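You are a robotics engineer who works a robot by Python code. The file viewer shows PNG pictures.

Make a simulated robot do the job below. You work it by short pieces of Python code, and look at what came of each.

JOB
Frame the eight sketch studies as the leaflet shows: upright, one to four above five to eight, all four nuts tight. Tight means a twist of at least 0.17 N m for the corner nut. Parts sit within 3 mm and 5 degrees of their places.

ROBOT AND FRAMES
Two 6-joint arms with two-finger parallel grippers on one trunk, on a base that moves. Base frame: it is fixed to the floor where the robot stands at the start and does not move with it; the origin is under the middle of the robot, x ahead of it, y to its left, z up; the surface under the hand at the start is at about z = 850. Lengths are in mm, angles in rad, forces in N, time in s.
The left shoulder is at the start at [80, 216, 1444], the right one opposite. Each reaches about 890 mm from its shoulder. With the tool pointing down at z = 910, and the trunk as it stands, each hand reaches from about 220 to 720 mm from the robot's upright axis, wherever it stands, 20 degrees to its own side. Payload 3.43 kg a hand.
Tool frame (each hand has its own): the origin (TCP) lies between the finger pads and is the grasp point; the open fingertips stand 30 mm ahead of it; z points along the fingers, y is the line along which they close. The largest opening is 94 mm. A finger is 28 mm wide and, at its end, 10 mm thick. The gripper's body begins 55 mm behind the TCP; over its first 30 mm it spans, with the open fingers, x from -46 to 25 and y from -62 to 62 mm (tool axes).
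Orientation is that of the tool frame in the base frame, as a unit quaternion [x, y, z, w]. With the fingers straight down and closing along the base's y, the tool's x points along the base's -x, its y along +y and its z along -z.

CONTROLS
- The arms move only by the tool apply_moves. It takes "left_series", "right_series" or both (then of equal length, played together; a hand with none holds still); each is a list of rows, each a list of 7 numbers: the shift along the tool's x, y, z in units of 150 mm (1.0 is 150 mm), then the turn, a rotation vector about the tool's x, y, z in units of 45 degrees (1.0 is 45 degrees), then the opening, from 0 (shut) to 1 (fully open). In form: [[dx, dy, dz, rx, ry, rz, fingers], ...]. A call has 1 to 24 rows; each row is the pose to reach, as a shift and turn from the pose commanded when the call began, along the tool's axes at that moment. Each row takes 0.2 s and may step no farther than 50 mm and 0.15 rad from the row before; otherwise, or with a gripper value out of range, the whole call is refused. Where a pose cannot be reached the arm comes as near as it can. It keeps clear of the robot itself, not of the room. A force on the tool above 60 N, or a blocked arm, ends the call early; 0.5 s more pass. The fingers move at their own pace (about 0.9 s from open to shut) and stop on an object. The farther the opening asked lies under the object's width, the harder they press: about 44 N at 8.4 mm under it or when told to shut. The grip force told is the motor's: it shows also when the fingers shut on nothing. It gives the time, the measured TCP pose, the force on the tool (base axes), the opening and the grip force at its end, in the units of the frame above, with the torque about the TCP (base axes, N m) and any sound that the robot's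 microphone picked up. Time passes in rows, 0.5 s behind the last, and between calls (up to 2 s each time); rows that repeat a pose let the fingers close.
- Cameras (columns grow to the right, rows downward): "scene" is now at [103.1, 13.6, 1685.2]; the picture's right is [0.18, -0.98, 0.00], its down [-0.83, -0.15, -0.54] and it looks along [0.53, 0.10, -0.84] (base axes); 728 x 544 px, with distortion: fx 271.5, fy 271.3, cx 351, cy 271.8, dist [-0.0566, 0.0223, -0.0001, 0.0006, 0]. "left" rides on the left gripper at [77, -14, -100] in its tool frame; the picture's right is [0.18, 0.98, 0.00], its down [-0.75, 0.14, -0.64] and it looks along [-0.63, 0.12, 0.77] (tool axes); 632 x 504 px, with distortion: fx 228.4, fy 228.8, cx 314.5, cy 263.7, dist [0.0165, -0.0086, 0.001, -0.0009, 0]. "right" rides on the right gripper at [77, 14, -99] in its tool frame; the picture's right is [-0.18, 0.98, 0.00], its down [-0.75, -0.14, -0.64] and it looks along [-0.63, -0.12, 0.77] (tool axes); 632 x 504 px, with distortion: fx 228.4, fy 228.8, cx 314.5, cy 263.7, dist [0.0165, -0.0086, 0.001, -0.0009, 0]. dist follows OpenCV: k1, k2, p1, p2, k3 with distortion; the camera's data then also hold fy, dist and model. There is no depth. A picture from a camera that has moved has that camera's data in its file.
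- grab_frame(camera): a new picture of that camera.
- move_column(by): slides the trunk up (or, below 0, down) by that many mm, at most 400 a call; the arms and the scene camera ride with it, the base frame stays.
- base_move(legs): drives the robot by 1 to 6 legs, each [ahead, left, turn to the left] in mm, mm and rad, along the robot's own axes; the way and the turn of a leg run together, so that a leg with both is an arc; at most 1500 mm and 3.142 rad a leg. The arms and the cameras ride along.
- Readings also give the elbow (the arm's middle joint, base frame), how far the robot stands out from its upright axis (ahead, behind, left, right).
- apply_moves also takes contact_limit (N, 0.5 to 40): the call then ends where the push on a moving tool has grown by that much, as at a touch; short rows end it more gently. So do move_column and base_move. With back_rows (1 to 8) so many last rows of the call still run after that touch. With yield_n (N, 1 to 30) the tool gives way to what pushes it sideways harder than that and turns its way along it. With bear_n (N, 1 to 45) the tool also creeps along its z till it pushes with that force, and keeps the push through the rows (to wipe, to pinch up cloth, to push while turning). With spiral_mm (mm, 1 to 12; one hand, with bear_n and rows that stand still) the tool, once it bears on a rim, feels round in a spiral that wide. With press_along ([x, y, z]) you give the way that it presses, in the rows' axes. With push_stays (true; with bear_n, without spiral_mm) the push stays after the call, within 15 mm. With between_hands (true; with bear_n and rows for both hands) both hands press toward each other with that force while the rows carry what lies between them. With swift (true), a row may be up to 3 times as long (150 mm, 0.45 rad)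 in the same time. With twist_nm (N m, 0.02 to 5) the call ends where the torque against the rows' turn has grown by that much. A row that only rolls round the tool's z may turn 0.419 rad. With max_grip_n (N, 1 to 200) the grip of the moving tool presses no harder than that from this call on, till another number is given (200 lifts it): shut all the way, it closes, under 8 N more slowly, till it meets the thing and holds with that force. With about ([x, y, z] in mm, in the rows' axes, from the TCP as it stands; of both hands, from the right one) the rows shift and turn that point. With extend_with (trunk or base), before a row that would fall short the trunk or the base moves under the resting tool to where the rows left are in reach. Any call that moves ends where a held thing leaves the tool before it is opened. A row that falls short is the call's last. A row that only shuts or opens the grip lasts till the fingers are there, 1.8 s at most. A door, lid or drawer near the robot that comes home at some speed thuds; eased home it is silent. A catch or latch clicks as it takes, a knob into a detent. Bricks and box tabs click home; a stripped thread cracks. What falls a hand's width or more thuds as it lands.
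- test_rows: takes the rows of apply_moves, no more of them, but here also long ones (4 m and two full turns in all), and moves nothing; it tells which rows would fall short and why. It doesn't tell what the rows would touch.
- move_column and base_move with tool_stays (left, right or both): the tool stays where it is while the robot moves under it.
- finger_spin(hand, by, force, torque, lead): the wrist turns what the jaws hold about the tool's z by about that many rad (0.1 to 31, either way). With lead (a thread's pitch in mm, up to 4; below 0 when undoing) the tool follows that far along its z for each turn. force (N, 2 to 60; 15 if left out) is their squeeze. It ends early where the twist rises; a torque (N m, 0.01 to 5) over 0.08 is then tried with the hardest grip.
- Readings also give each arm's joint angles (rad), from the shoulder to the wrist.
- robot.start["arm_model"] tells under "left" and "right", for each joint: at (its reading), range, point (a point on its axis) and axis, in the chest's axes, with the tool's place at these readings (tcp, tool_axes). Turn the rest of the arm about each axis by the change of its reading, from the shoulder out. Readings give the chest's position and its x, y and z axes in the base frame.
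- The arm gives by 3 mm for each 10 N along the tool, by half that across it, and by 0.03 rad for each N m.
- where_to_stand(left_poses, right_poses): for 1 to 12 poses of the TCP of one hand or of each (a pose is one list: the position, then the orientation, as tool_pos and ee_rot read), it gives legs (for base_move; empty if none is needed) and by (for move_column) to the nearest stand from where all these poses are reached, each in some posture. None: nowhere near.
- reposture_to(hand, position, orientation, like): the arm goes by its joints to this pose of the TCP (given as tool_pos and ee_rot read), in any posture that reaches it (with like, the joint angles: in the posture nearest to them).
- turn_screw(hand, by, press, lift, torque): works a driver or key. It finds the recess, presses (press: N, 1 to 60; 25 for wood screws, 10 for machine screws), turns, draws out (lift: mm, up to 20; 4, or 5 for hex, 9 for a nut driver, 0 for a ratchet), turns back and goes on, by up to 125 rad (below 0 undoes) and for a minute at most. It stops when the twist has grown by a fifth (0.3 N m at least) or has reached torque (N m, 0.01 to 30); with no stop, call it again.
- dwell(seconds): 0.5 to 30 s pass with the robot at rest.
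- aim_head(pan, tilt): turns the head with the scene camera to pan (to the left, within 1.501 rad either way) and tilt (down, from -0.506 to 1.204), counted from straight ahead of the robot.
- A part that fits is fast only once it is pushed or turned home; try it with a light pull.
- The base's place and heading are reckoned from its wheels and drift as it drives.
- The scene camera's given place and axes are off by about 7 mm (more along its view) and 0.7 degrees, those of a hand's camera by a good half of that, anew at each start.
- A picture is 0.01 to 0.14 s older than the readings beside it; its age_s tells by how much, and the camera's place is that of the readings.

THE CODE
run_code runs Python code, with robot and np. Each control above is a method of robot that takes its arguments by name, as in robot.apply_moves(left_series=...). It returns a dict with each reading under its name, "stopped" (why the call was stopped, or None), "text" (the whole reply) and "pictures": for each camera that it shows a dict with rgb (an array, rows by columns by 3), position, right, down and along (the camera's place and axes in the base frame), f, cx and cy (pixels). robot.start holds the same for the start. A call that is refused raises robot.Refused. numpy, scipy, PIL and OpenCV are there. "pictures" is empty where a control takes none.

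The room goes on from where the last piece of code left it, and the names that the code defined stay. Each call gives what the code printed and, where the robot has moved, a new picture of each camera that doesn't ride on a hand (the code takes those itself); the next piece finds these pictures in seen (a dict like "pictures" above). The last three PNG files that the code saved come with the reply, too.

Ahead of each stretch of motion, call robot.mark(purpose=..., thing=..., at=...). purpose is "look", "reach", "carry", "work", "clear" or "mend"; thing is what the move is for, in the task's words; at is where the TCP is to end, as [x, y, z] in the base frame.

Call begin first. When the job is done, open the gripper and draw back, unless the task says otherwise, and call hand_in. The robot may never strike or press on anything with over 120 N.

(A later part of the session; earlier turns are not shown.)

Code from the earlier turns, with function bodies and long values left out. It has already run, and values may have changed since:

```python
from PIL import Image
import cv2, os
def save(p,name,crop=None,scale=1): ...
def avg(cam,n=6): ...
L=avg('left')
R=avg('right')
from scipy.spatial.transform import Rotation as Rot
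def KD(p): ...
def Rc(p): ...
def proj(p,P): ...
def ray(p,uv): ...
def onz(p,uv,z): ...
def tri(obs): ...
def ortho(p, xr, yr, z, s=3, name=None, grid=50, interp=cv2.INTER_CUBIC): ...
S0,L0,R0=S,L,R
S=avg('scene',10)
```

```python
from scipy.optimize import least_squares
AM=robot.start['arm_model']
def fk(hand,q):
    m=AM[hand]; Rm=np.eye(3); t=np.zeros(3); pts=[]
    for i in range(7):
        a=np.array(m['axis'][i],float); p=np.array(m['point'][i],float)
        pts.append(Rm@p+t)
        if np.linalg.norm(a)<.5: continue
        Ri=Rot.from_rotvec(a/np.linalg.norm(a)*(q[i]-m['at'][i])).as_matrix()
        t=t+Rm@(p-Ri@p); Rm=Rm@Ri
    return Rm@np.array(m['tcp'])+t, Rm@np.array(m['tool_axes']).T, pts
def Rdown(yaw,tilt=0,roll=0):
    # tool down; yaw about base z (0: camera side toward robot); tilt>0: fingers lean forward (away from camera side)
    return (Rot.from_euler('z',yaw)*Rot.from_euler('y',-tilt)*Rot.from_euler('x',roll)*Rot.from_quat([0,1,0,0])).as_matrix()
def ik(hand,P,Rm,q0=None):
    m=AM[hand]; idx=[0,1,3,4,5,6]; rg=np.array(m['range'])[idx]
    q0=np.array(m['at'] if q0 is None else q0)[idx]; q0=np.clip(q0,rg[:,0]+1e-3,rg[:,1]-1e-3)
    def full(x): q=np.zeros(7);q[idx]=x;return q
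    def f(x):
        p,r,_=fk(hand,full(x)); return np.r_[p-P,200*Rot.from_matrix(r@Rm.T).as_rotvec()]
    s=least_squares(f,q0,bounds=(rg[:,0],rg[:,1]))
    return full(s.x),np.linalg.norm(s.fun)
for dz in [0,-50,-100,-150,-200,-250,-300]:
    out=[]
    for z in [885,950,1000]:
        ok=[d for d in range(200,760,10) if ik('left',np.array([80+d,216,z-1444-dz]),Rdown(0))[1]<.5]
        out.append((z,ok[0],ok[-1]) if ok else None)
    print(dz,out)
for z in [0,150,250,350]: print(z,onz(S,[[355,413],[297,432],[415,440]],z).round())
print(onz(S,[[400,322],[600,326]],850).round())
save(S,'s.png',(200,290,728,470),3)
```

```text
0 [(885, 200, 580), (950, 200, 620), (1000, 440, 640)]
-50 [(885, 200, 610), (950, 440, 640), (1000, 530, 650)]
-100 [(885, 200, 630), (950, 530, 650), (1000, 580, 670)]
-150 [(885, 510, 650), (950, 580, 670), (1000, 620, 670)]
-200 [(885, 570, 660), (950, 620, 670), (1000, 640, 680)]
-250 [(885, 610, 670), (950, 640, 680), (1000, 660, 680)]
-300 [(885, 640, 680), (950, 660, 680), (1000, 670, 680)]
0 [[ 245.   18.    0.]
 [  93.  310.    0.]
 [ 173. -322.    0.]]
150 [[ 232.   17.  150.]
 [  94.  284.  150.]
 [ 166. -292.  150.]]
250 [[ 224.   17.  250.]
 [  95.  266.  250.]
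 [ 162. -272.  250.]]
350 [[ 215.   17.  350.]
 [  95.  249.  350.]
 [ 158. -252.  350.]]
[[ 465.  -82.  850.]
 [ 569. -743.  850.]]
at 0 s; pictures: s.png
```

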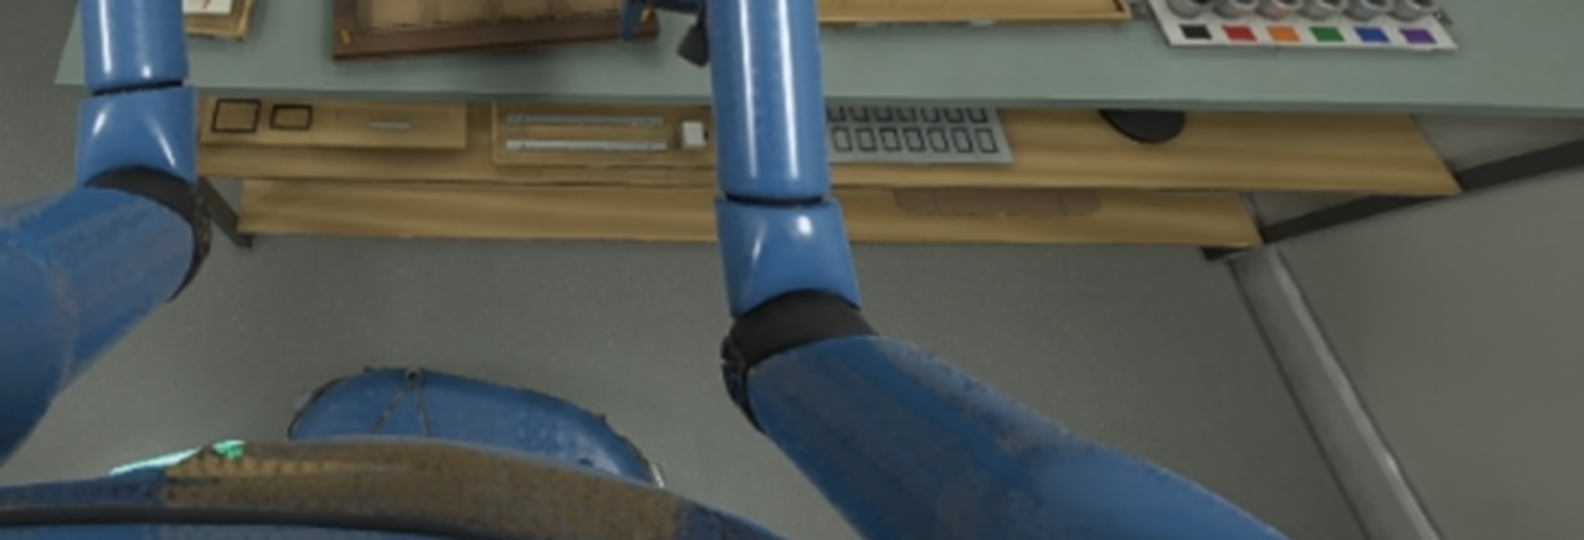

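```python
print(onz(S,[[282,372],[603,376]],0).round())
TH=0.165
def uv2xy(u,v,th=TH): return np.array([u*np.cos(th)-v*np.sin(th),u*np.sin(th)+v*np.cos(th)])
def xy2uv(x,y,th=TH): return np.array([x*np.cos(th)+y*np.sin(th),-x*np.sin(th)+y*np.cos(th)])
st=dict(robot.start)
PICS=[]
def upd(r,show=True):
    global st
    st={**st,**{k:v for k,v in r.items() if k!='pictures'}}
    if show:
        for h in ('left','right'):
            print(h,np.round(st[h+'_tool_pos'],1),np.round(st[h+'_ee_rot'],3),'F',st[h+'_wrist_force'],'T',st[h+'_ft_torque'],'gap',st[h+'_finger_gap'],'grip',st[h+'_grip_force'])
        print('t',st['time'],'stopped',r.get('stopped'),'base',st['robot x, y, heading'],'chest z',st['chest position'][2])
        extra=[l for l in r['text'].split('\n') if not any(l.startswith(k) for k in list(st.keys()))]
        if extra: print('TEXT:',extra)
    return r
def pose(h): return np.array(st[h+'_tool_pos'],float),Rot.from_quat(st[h+'_ee_rot']).as_matrix()
def snap(cam,n=4,tag=''):
    p=avg(cam,n); p['cam']=cam; p['tag']=tag; p['stand']=STAND
    if cam!='scene': p['tool']=pose(cam); p['gap']=st[cam+'_finger_gap']
    PICS.append(p); print('pic',len(PICS)-1,cam,tag); return p
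STAND=0
for p,c in ((S0,'scene'),(L0,'left'),(R0,'right')):
    p['cam']=c;p['stand']=0;p['tag']='start'
    if c!='scene': p['tool']=pose(c);p['gap']=94
    PICS.append(p)
tgt=uv2xy(190,40)
robot.mark(purpose='reach',thing='sketch studies',at=[*(uv2xy(682,400)),1000])
a=xy2uv(*tgt,TH/2)
r=upd(robot.base_move(legs=[[float(a[0]),float(a[1]),TH]])); print(r['text'])
STAND=1
S=snap('scene');L=snap('left');R=snap('right')
save(L,'l.png',None,2);save(R,'r.png',None,2)
```

```text
[[  382.   488.     0.]
 [  703. -1432.     0.]]
left [603.7 495.3 999.5] [-0.074  0.997  0.     0.   ] F [-0.7, 0.1, 0.4] T [-0.01, 0.03, 0.02] gap 94.0 grip 0.1
right [688.   14.7 999.6] [-0.074  0.997  0.     0.   ] F [1.0, 0.6, 0.4] T [-0.03, -0.02, -0.01] gap 94.0 grip 0.0
t 6.2 stopped stopped in leg 1: the robot was blocked (the scanner: something stands in the base's way); the commanded pose is now the measured one base [172.3, 66.7, 0.147] chest z 1443.8
time: 6.2
left_tool_pos: [603.7, 495.3, 999.5]
left_ee_rot: [-0.074, 0.997, 0.0, 0.0]
left_wrist_force: [-0.7, 0.1, 0.4]
left_ft_torque: [-0.01, 0.03, 0.02]
left_finger_gap: 94.0
left_grip_force: 0.1
left_joint angles: [0.339, 0.272, 0.0, 1.735, 0.0, -2.007, -0.339]
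left_elbow: [332.9, 354.5, 1107.4]
right_tool_pos: [688.0, 14.7, 999.6]
right_ee_rot: [-0.074, 0.997, 0.0, 0.0]
right_wrist_force: [1.0, 0.6, 0.4]
right_ft_torque: [-0.03, -0.02, -0.01]
right_finger_gap: 94.0
right_grip_force: 0.0
right_joint angles: [-0.202, 0.265, 0.0, 1.744, 0.0, -2.011, 0.202]
right_elbow: [406.7, -90.5, 1102.5]
trunk travel left (down, up): [-775.0, 65.0]
robot x, y, heading: [172.3, 66.7, 0.147]
stands out: [552.0, 335.0, 422.0, 361.0]
chest position: [171.3, 65.4, 1443.8]
chest axes: [[0.989, 0.1482, -0.0002], [-0.1482, 0.989, 0.0], [0.0002, 0.0001, 1.0]]
head pan, tilt: [0.185, 1.002]
stops so far: 1
stopped in leg 1: the robot was blocked (the scanner: something stands in the base's way); the commanded pose is now the measured one
pic 3 scene 
pic 4 left 
pic 5 right
at 6 s; pictures: scene, l.png, r.png
```

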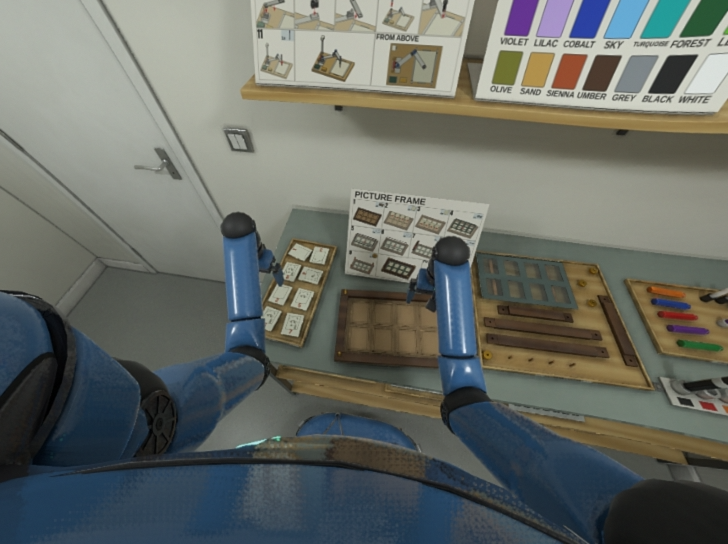

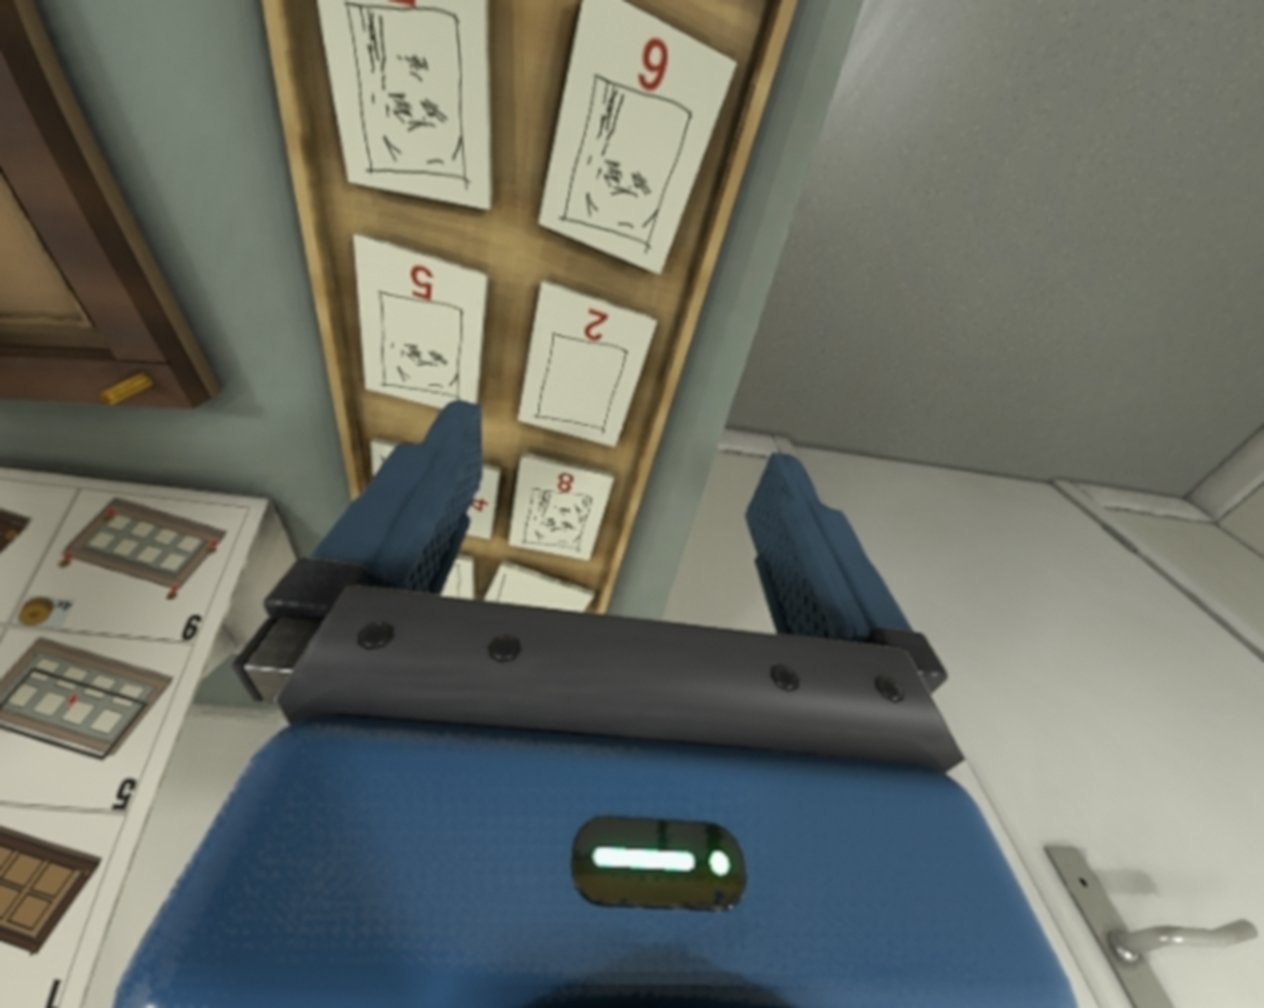

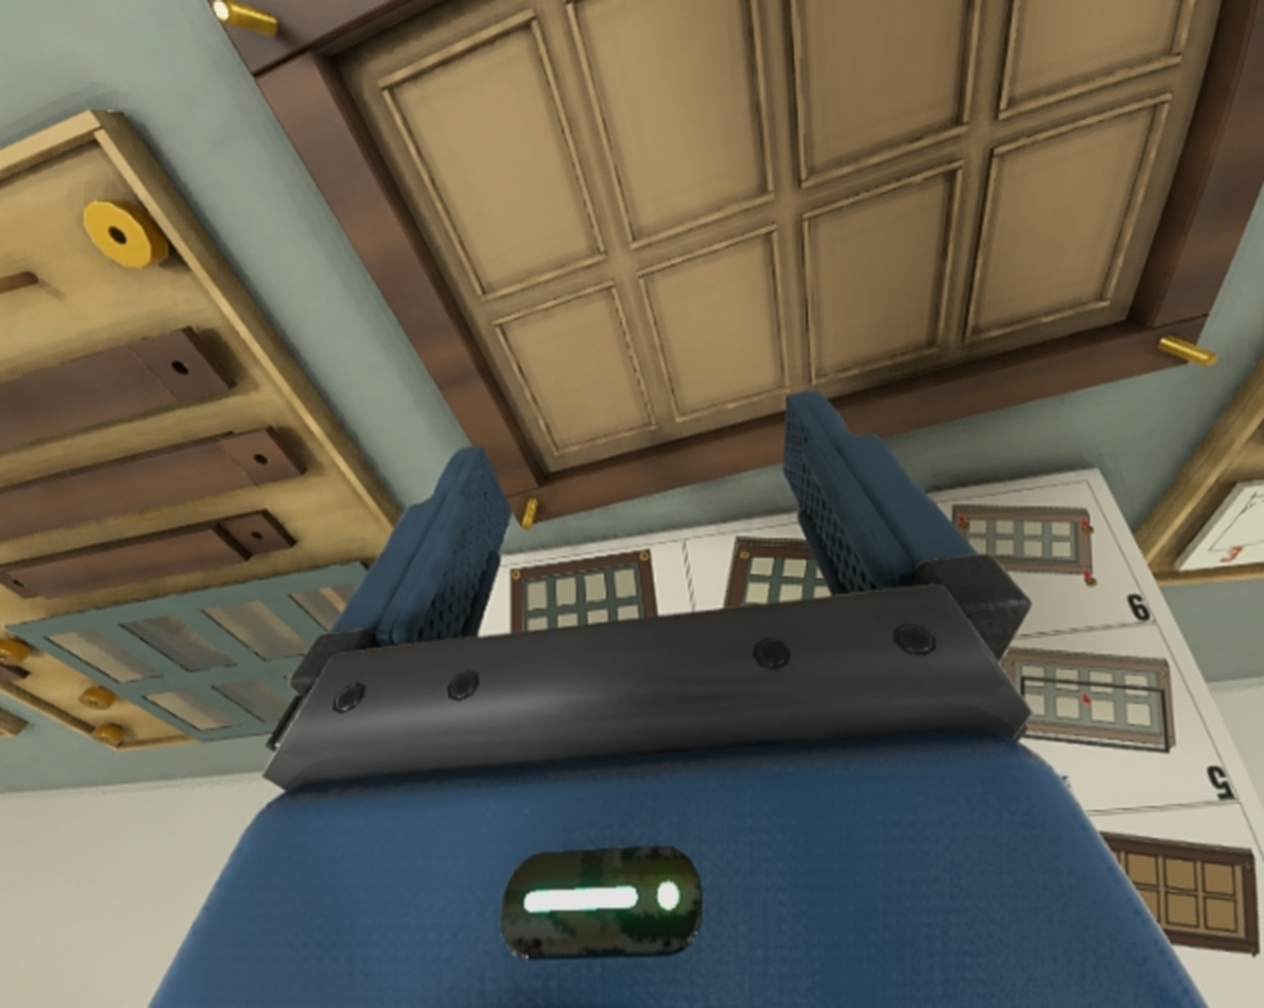

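```python
ortho(L,(470,870),(310,530),868,3.2,'l.png');
ortho(R,(470,820),(-150,300),856,3.2,'r.png');
Image.fromarray(R['rgb']).crop((0,240,200,390)).rotate(180).resize((200*7,150*7),Image.BICUBIC).save('s.png')
```

```text
at 6 s; pictures: l.png, r.png, s.png
```

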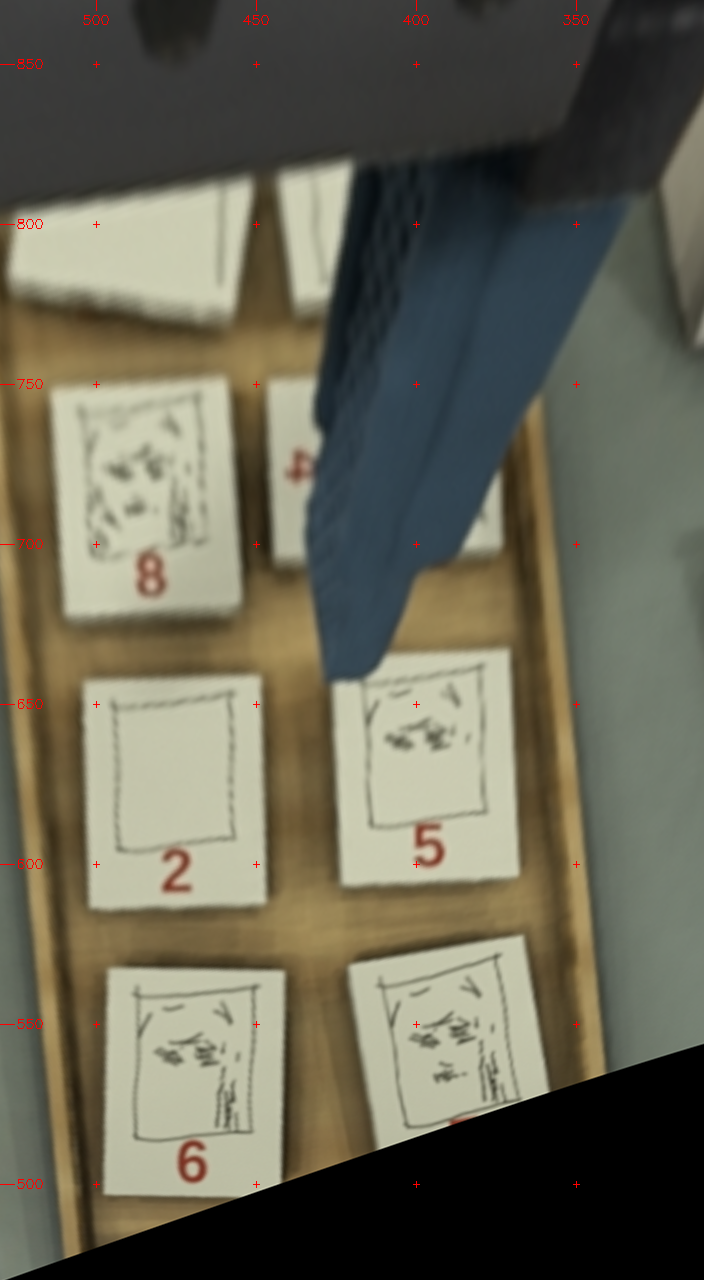

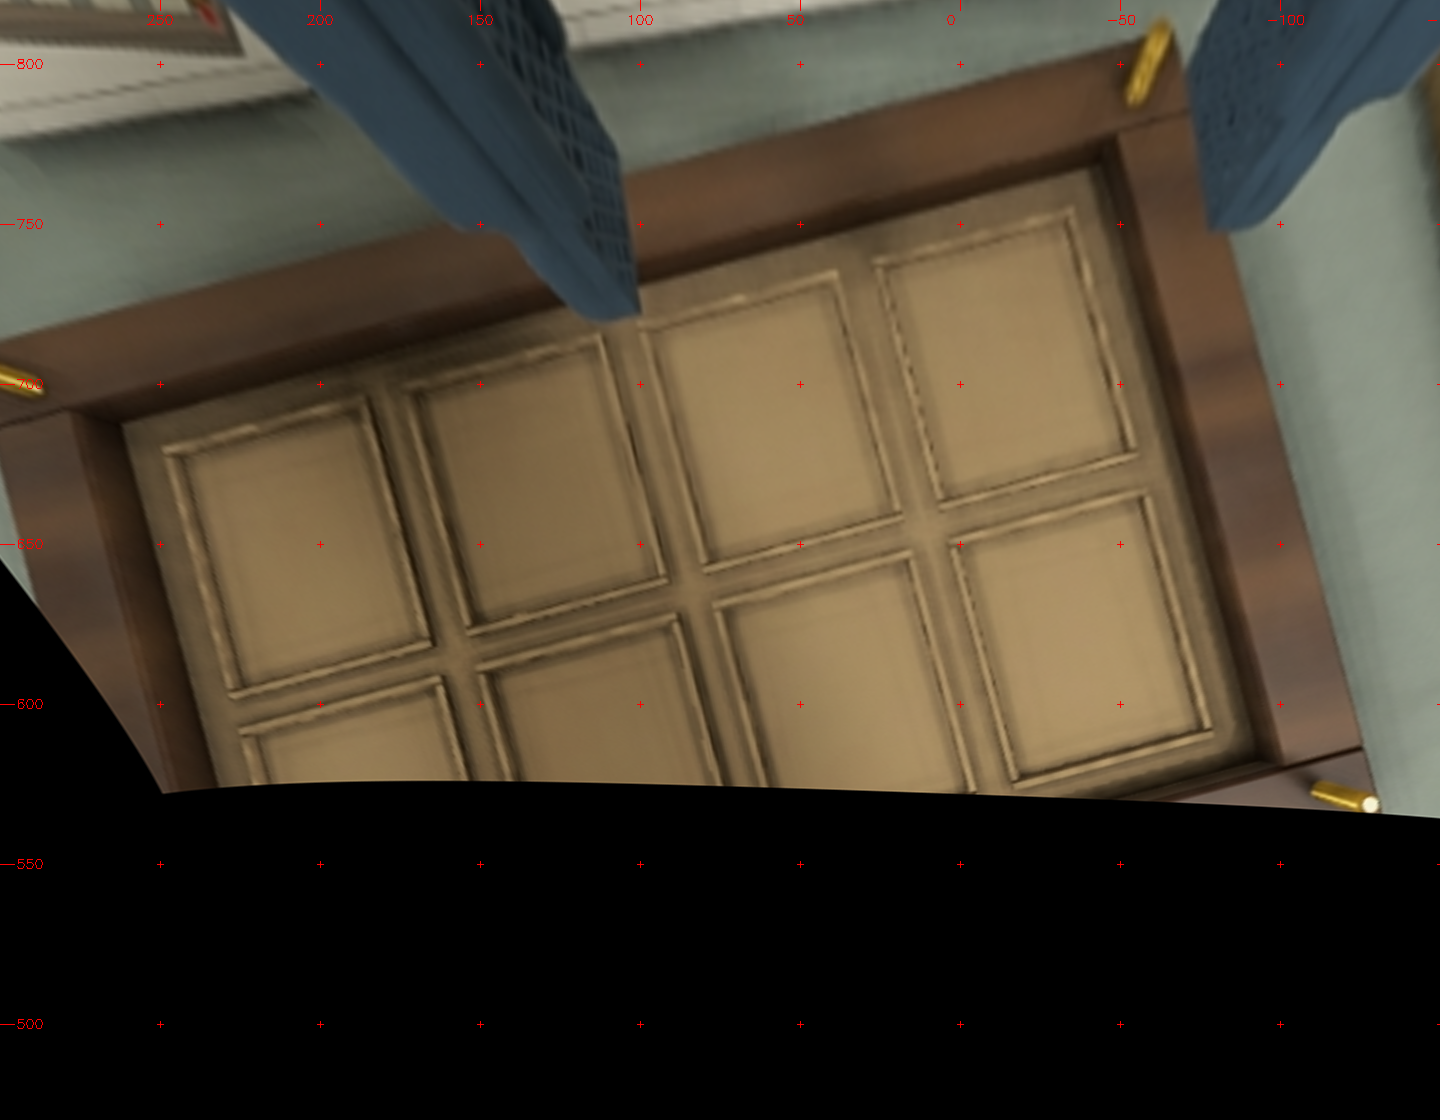

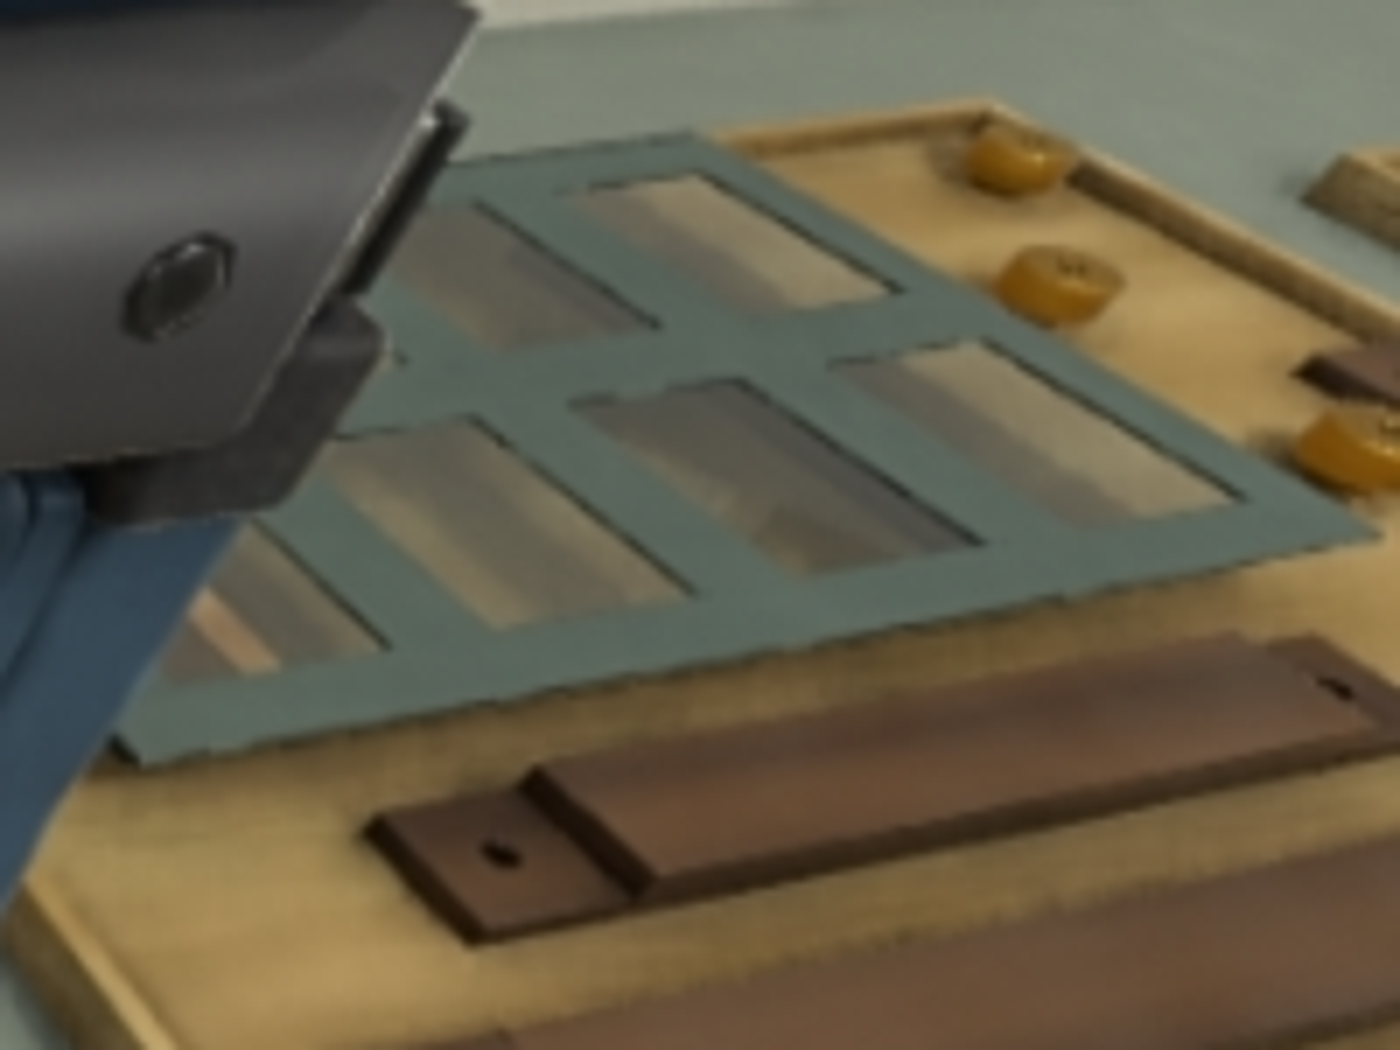

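```python
from scipy.spatial.transform import Slerp
from scipy.ndimage import gaussian_filter1d
D=np.pi/180
def chest(): return np.array(st['chest position'],float),np.array(st['chest axes'],float).T
def ikw(h,P,Rm,q0=None,dz=0):
    c,A=chest(); c=c+[0,0,dz]
    return ik(h,A.T@(np.asarray(P)-c),A.T@Rm,st[h+'_joint angles'] if q0 is None else q0)
def shoulder(h):
    c,A=chest(); return c+A@np.array([79.7,215.6 if h=='left' else -215.7,0])
def lean(h,P,Rm,ang):
    d=np.asarray(P)-shoulder(h); d[2]=0; d/=np.linalg.norm(d)
    return Rot.from_rotvec(np.cross(d,[0,0,1])*ang).as_matrix()@Rm
def dense(P0,R0_,g0,wps,rnd=12):
    Ps=[np.array(P0,float)];Qs=[Rot.from_matrix(R0_).as_quat()];G=[g0];V=[1.]
    P,Rm=np.array(P0,float),R0_; g=g0
    for w in wps:
        P1=np.array(w[0],float);R1=w[1]; g=w[2] if len(w)>2 and w[2] is not None else g; v=w[3] if len(w)>3 else 1.
        rv=Rot.from_matrix(R1@Rm.T).as_rotvec()
        n=max(2,int(max(np.linalg.norm(P1-P),np.linalg.norm(rv)*300)))
        for t in np.linspace(0,1,n+1)[1:]:
            q=(Rot.from_rotvec(rv*t)*Rot.from_matrix(Rm)).as_quat()
            if q@Qs[-1]<0:q=-q
            Ps.append(P+(P1-P)*t);Qs.append(q);G.append(g);V.append(v)
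        P,Rm=P1,R1
    Ps=np.array(Ps);Qs=np.array(Qs)
    if rnd and len(wps)>1:
        def sm(A):
            k=len(A)-1; B=np.r_[2*A[0]-A[k:0:-1],A,2*A[-1]-A[-2::-1]]
            return gaussian_filter1d(B,min(rnd,k/4),axis=0,mode='nearest')[k:2*k+1]
        Ps=sm(Ps);Qs=sm(Qs);Qs/=np.linalg.norm(Qs,axis=1,keepdims=True)
    return Ps,Qs,np.array(G),np.array(V)
def cost(Ps,Qs,V,vmax,wmax):
    dp=np.linalg.norm(np.diff(Ps,axis=0),axis=1); r=Rot.from_quat(Qs); da=(r[1:]*r[:-1].inv()).magnitude()
    c=np.maximum(dp/(vmax*V[1:]),da/wmax)+1e-6
    s=np.r_[0,np.cumsum(c)]; m=(s[1:]+s[:-1])/2
    e=np.minimum(1,np.sqrt(np.minimum(m,s[-1]-m)/1.0+0.06))
    return np.r_[0,np.cumsum(c/e)]
def sample(Ps,Qs,G,s,n):
    t=np.linspace(0,s[-1],n+1)[1:]; i=np.interp(t,s,np.arange(len(s)))
    out=[]
    for x in i:
        a=min(int(x),len(s)-2);f=x-a
        q=Qs[a]*(1-f)+Qs[a+1]*f
        out.append((Ps[a]*(1-f)+Ps[a+1]*f,Rot.from_quat(q).as_matrix(),G[a+1]))
    return out
GAP={'left':94.,'right':94.}
def plan(paths,vmax=42,wmax=0.135,rnd=12,hold=0):
    dd={h:dense(*pose(h),GAP[h],w,rnd) for h,w in paths.items()}
    ss={h:cost(d[0],d[1],d[3],vmax,wmax) for h,d in dd.items()}
    n=max(1,int(np.ceil(max(s[-1] for s in ss.values()))))
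    out={h:sample(d[0],d[1],d[2],ss[h],n) for h,d in dd.items()}
    for h in out: out[h]+= [out[h][-1]]*hold
    return out
def torows(seq,P0,R0_):
    rows=[];prev=np.zeros(3)
    for P,Rm,g in seq:
        rv=Rot.from_matrix(R0_.T@Rm).as_rotvec(); a=np.linalg.norm(rv)
        if a>2 and np.linalg.norm(rv-prev)>3: rv=rv*(a-2*np.pi)/a
        prev=rv
        rows.append([*(R0_.T@(P-P0)/150),*(rv/(np.pi/4)),float(np.clip(g/94,0,1))])
    return [[float(x) for x in r] for r in rows]
def check(pl,dz=0,verbose=False):
    ok=True
    for h,seq in pl.items():
        q=st[h+'_joint angles'];qs=[];es=[]
        for P,Rm,g in seq:
            q,e=ikw(h,P,Rm,q,dz);qs.append(q);es.append(e)
        qs=np.array(qs); 
        print(h,len(seq),'rows; max ik err',round(max(es),1),'at',int(np.argmax(es)),'qmin',qs.min(0).round(2),'qmax',qs.max(0).round(2),'maxstep',np.abs(np.diff(np.r_[[st[h+'_joint angles']],qs],axis=0)).max().round(2))
        if verbose:
            for (P,Rm,g),q,e in zip(seq,qs,es): print('   ',P.round(0),q.round(2),round(e,1))
        ok&=max(es)<3
    return ok
def run(pl,show=True,**kw):
    n=len(next(iter(pl.values()))); k=int(np.ceil(n/24)); b=np.linspace(0,n,k+1).round().astype(int)
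    for j in range(k):
        args={h+'_series':torows(seq[b[j]:b[j+1]],*pose(h)) for h,seq in pl.items()}
        r=upd(robot.apply_moves(**args,**kw),show and j==k-1)
        for h,seq in pl.items(): GAP[h]=seq[b[j+1]-1][2]
        if r['stopped']:
            if not(show and j==k-1): upd(r)
            break
    return r
def yawof(Rm): return np.arctan2(-Rm[0,1],Rm[1,1])
print(shoulder('left'),shoulder('right'))
ortho(PICS[3],(450,900),(300,560),868,2.5,'s.png');
pl=plan({'left':[((800,488,1005),Rdown(-45*D),70),((803,488,1005),Rdown(-99*D),70)][1:],
         'right':[((670,-150,1010),Rdown(9.5*D,18*D)),((690,-330,1020),Rdown(9.5*D,30*D))]})
check(pl,verbose=True)
print(robot.test_rows(**{h+'_series':torows(s,*pose(h)) for h,s in pl.items()})['text'])
```

```text
[ 218.17138  290.43994 1443.78406] [ 282.09004 -136.11576 1443.78406]
left 16 rows; max ik err 0.0 at 12 qmin [ 0.18  0.29  0.    0.75  0.   -2.   -2.05] qmax [ 0.33  0.86  0.    1.71  0.   -1.61 -0.39] maxstep 0.12
    [ 610.  495. 1000.] [ 0.33  0.29  0.    1.71  0.   -2.   -0.39] 0.0
    [ 622.  495. 1000.] [ 0.32  0.31  0.    1.67  0.   -1.99 -0.5 ] 0.0
    [ 636.  494. 1000.] [ 0.31  0.35  0.    1.62  0.   -1.97 -0.61] 0.0
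    [ 649.  494. 1001.] [ 0.29  0.38  0.    1.58  0.   -1.96 -0.72] 0.0
    [ 663.  493. 1001.] [ 0.28  0.41  0.    1.53  0.   -1.94 -0.84] 0.0
    [ 676.  493. 1002.] [ 0.27  0.45  0.    1.47  0.   -1.92 -0.95] 0.0
    [ 690.  492. 1002.] [ 0.26  0.48  0.    1.42  0.   -1.9  -1.07] 0.0
    [ 703.  492. 1002.] [ 0.24  0.52  0.    1.36  0.   -1.88 -1.18] 0.0
    [ 717.  491. 1003.] [ 0.23  0.55  0.    1.3   0.   -1.85 -1.3 ] 0.0
    [ 730.  491. 1003.] [ 0.22  0.59  0.    1.23  0.   -1.82 -1.42] 0.0
    [ 744.  490. 1003.] [ 0.21  0.63  0.    1.16  0.   -1.79 -1.53] 0.0
    [ 757.  490. 1004.] [ 0.21  0.68  0.    1.08  0.   -1.76 -1.65] 0.0
    [ 771.  489. 1004.] [ 0.2   0.72  0.    1.    0.   -1.72 -1.77] 0.0
    [ 784.  489. 1004.] [ 0.19  0.78  0.    0.91  0.   -1.68 -1.89] 0.0
    [ 797.  488. 1005.] [ 0.18  0.83  0.    0.81  0.   -1.64 -2.  ] 0.0
    [ 803.  488. 1005.] [ 0.18  0.86  0.    0.75  0.   -1.61 -2.05] 0.0
right 16 rows; max ik err 0.0 at 7 qmin [-0.19 -0.01  0.    1.78 -0.01 -2.   -0.67] qmax [ 0.75  0.24  0.    2.1   0.36 -1.64  0.19] maxstep 0.08
    [ 687.    5. 1000.] [-0.19  0.24  0.    1.78 -0.   -2.    0.19] 0.0
    [ 685.  -12. 1001.] [-0.15  0.21  0.    1.83 -0.01 -1.98  0.15] 0.0
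    [ 683.  -35. 1003.] [-0.1   0.16  0.    1.89 -0.01 -1.96  0.09] 0.0
    [ 680.  -60. 1004.] [-0.04  0.12  0.    1.95 -0.   -1.93  0.03] 0.0
    [ 677.  -84. 1006.] [ 0.02  0.08  0.    2.    0.01 -1.89 -0.03] 0.0
    [ 675. -109. 1007.] [ 0.09  0.04  0.    2.04  0.03 -1.85 -0.09] 0.0
    [ 672. -133. 1009.] [ 0.17  0.01  0.    2.08  0.05 -1.81 -0.16] 0.0
    [ 671. -158. 1010.] [ 0.25 -0.01  0.    2.1   0.08 -1.77 -0.23] 0.0
    [ 674. -182. 1012.] [ 0.33 -0.01  0.    2.1   0.12 -1.75 -0.3 ] 0.0
    [ 676. -207. 1013.] [ 0.4  -0.01  0.    2.09  0.15 -1.73 -0.37] 0.0
    [ 679. -231. 1015.] [ 0.48  0.    0.    2.07  0.19 -1.71 -0.43] 0.0
    [ 682. -256. 1016.] [ 0.55  0.02  0.    2.05  0.23 -1.69 -0.5 ] 0.0
    [ 684. -280. 1017.] [ 0.62  0.04  0.    2.02  0.27 -1.67 -0.56] 0.0
    [ 687. -304. 1019.] [ 0.68  0.07  0.    1.99  0.31 -1.66 -0.61] 0.0
    [ 689. -320. 1019.] [ 0.73  0.09  0.    1.96  0.34 -1.65 -0.65] 0.0
    [ 690. -330. 1020.] [ 0.75  0.1   0.    1.94  0.36 -1.64 -0.67] 0.0
every row is in reach
at 6 s; pictures: scene, s.png
```

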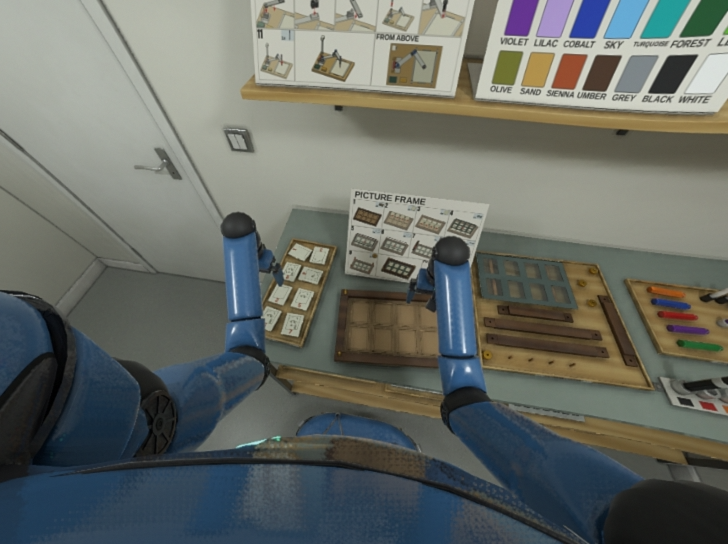

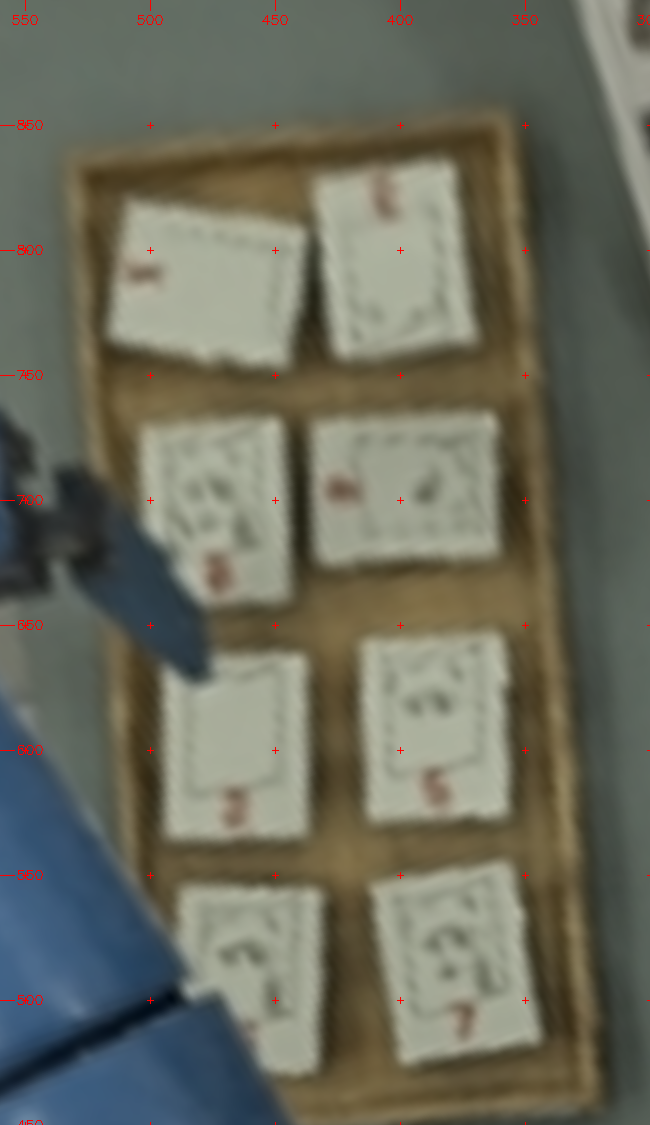

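```python
robot.mark(purpose='reach',thing='sketch study 1',at=[803,488,935])
run(pl)
L=snap('left',tag='hover1 high');R=snap('right',tag='park high');S=snap('scene')
upd(robot.move_column(by=-70))
L2=snap('left',tag='hover1');R2=snap('right',tag='park')
save(L2,'l.png',None,2)
Image.fromarray(R['rgb']).rotate(180).resize((632*2,504*2),Image.BICUBIC).save('r.png')
Image.fromarray(R2['rgb']).rotate(180).resize((632*2,504*2),Image.BICUBIC).save('s.png')
```

```text
left [ 803.6  487.7 1002.9] [ 0.76   0.65  -0.001 -0.002] F [-1.2, 0.9, -0.4] T [0.01, -0.05, -0.04] gap 69.9 grip 0.0
right [ 690.9 -330.1 1020.8] [-0.082  0.963  0.021  0.256] F [0.5, -1.0, -0.4] T [0.01, 0.02, -0.01] gap 94.0 grip 0.1
t 9.9 stopped None base [172.3, 66.7, 0.147] chest z 1443.8
pic 6 left hover1 high
pic 7 right park high
pic 8 scene 
left [802.8 487.  934.5] [ 0.759  0.651 -0.001 -0.003] F [-0.1, 0.6, -0.1] T [0.01, 0.01, -0.01] gap 69.9 grip 0.0
right [ 691.3 -331.6  950.7] [-0.082  0.963  0.021  0.256] F [-0.5, -0.4, -0.2] T [-0.01, 0.02, -0.02] gap 94.0 grip 0.2
t 11.3 stopped None base [172.4, 66.7, 0.147] chest z 1375.7
pic 9 left hover1
pic 10 right park
at 11 s; pictures: scene, l.png, r.png, s.png
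```

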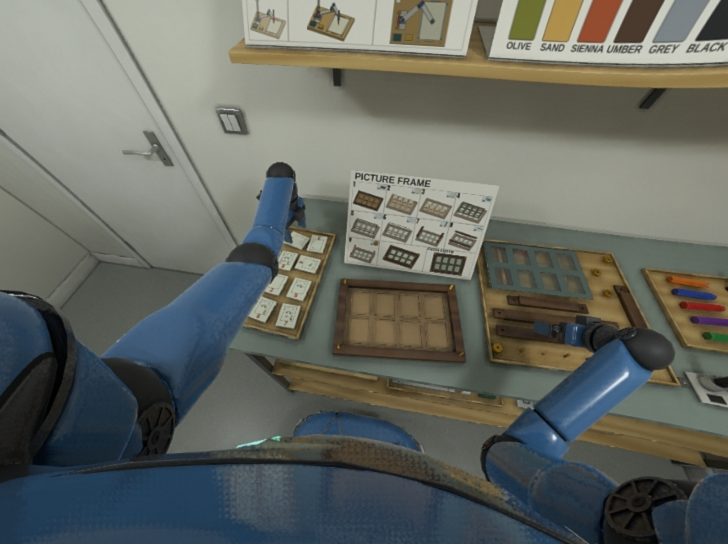

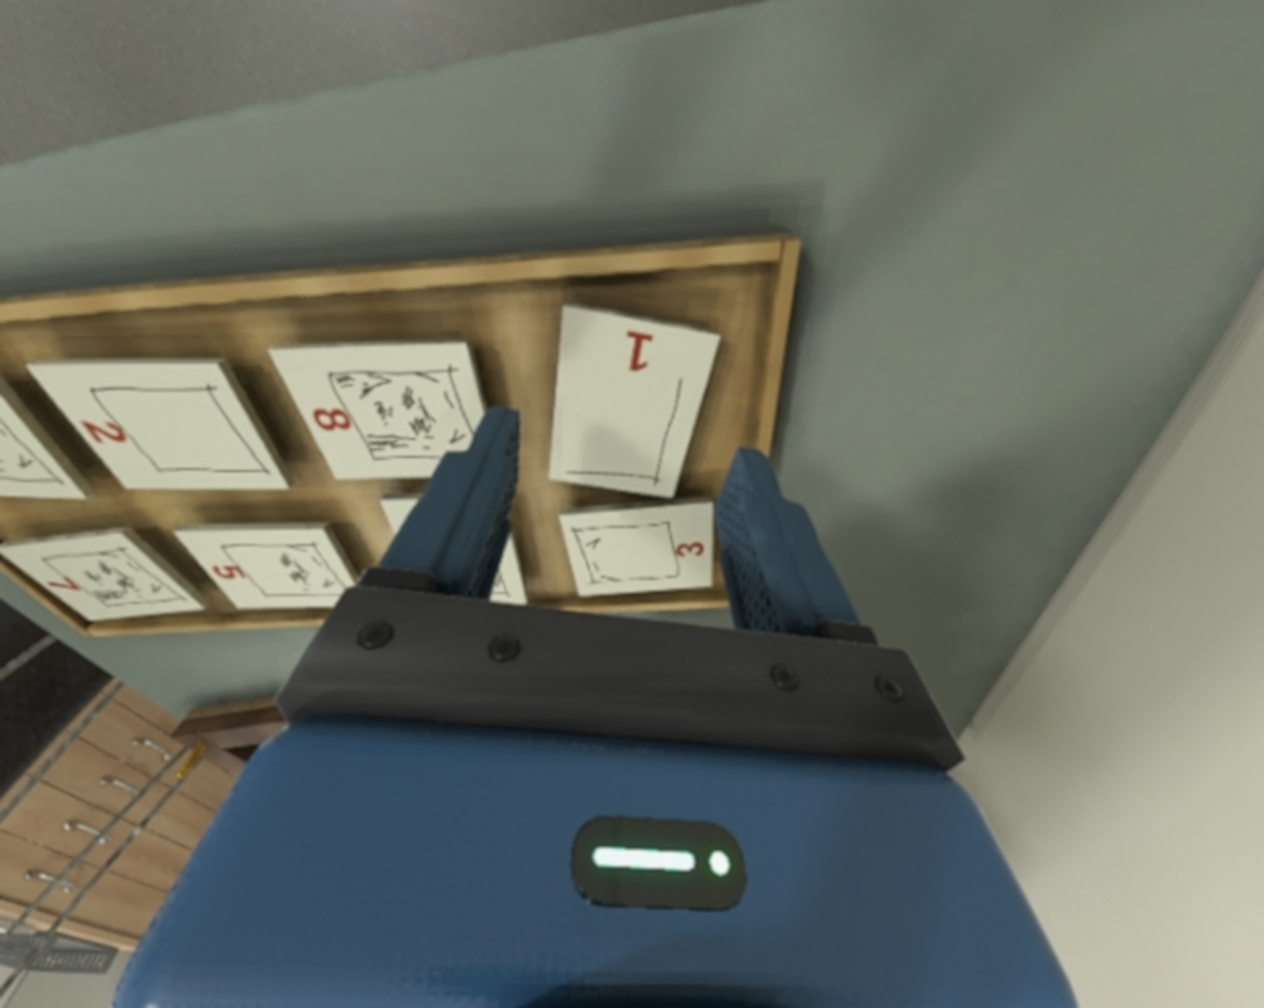

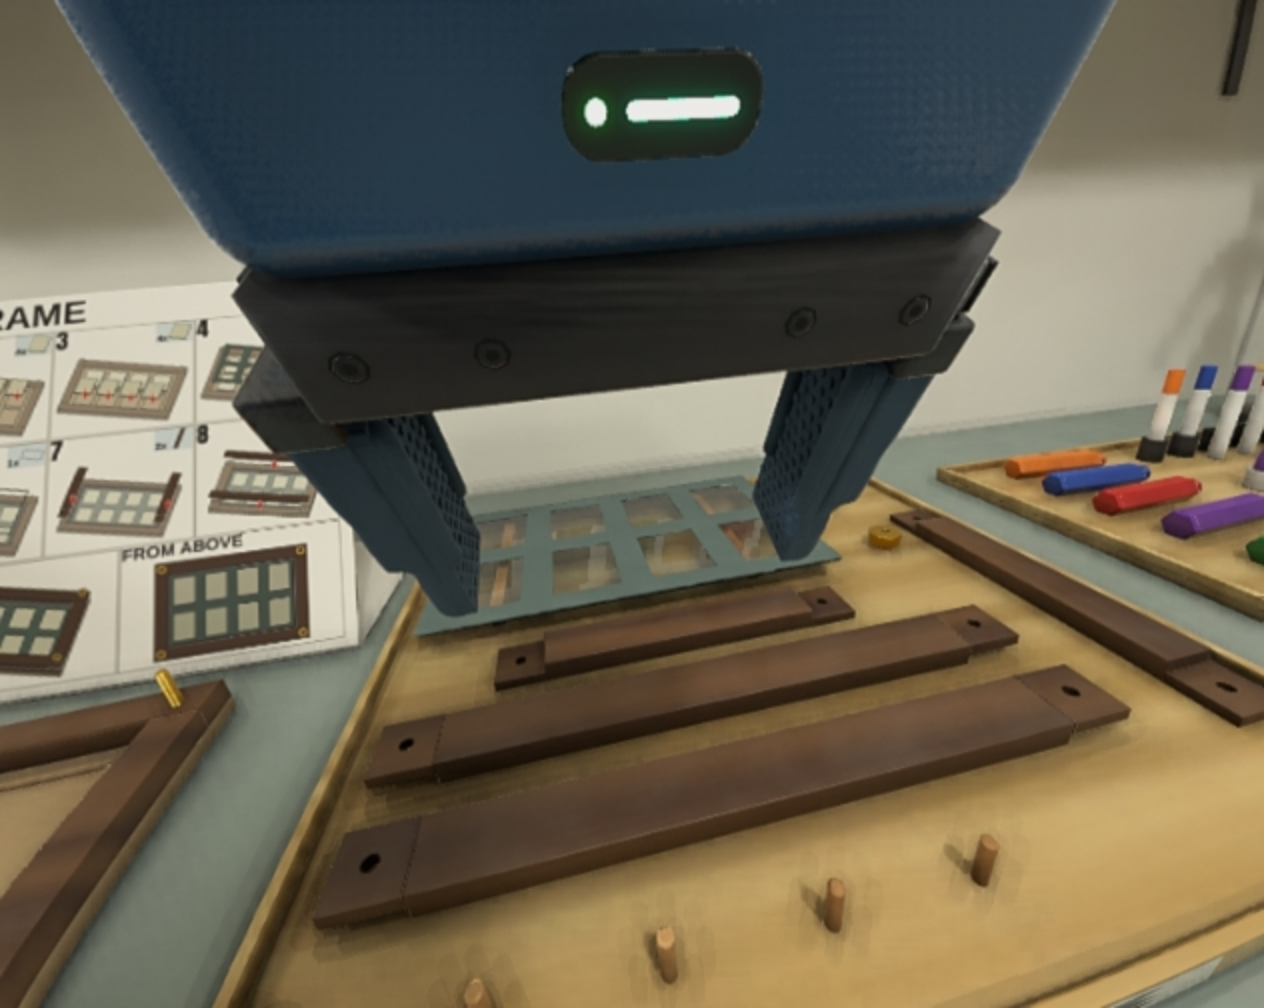

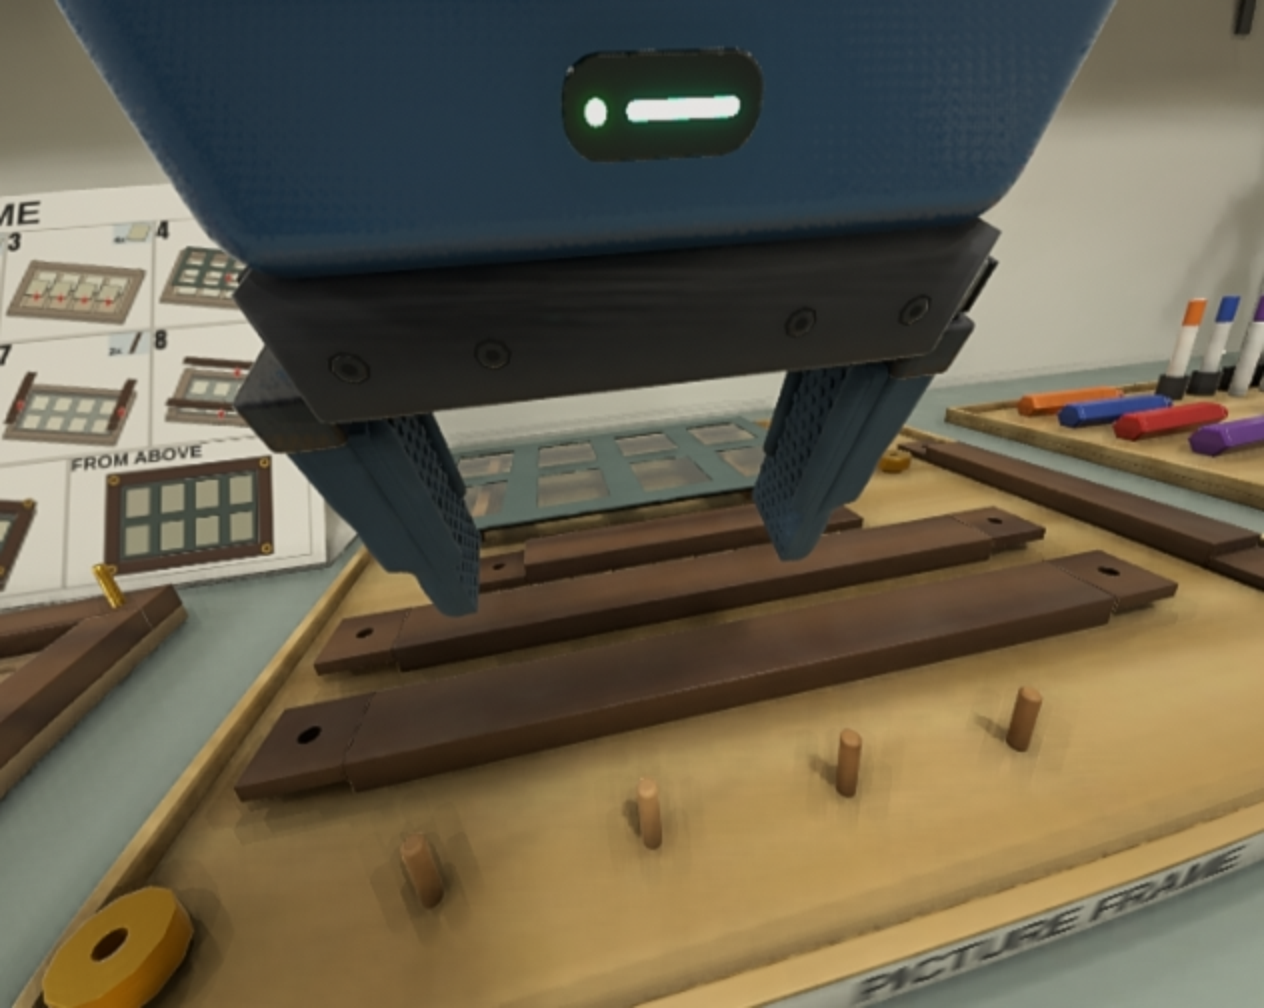

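```python
def crop(p,box,s,name,rot=False,ticks=True):
    im=Image.fromarray(p['rgb']).crop(box).resize((int((box[2]-box[0])*s),int((box[3]-box[1])*s)),Image.BICUBIC)
    if rot: im=im.rotate(180)
    if name: im.save(name)
    return np.array(im)
R=avg('right',12)
crop(PICS[7],(200,175,440,280),6,'r.png',True); crop(R,(230,220,410,310),8,'l.png',True)
S=snap('scene',12); crop(S,(340,165,505,285),9,'s.png')
```

```text
pic 11 scene
at 11 s; pictures: r.png, l.png, s.png
```

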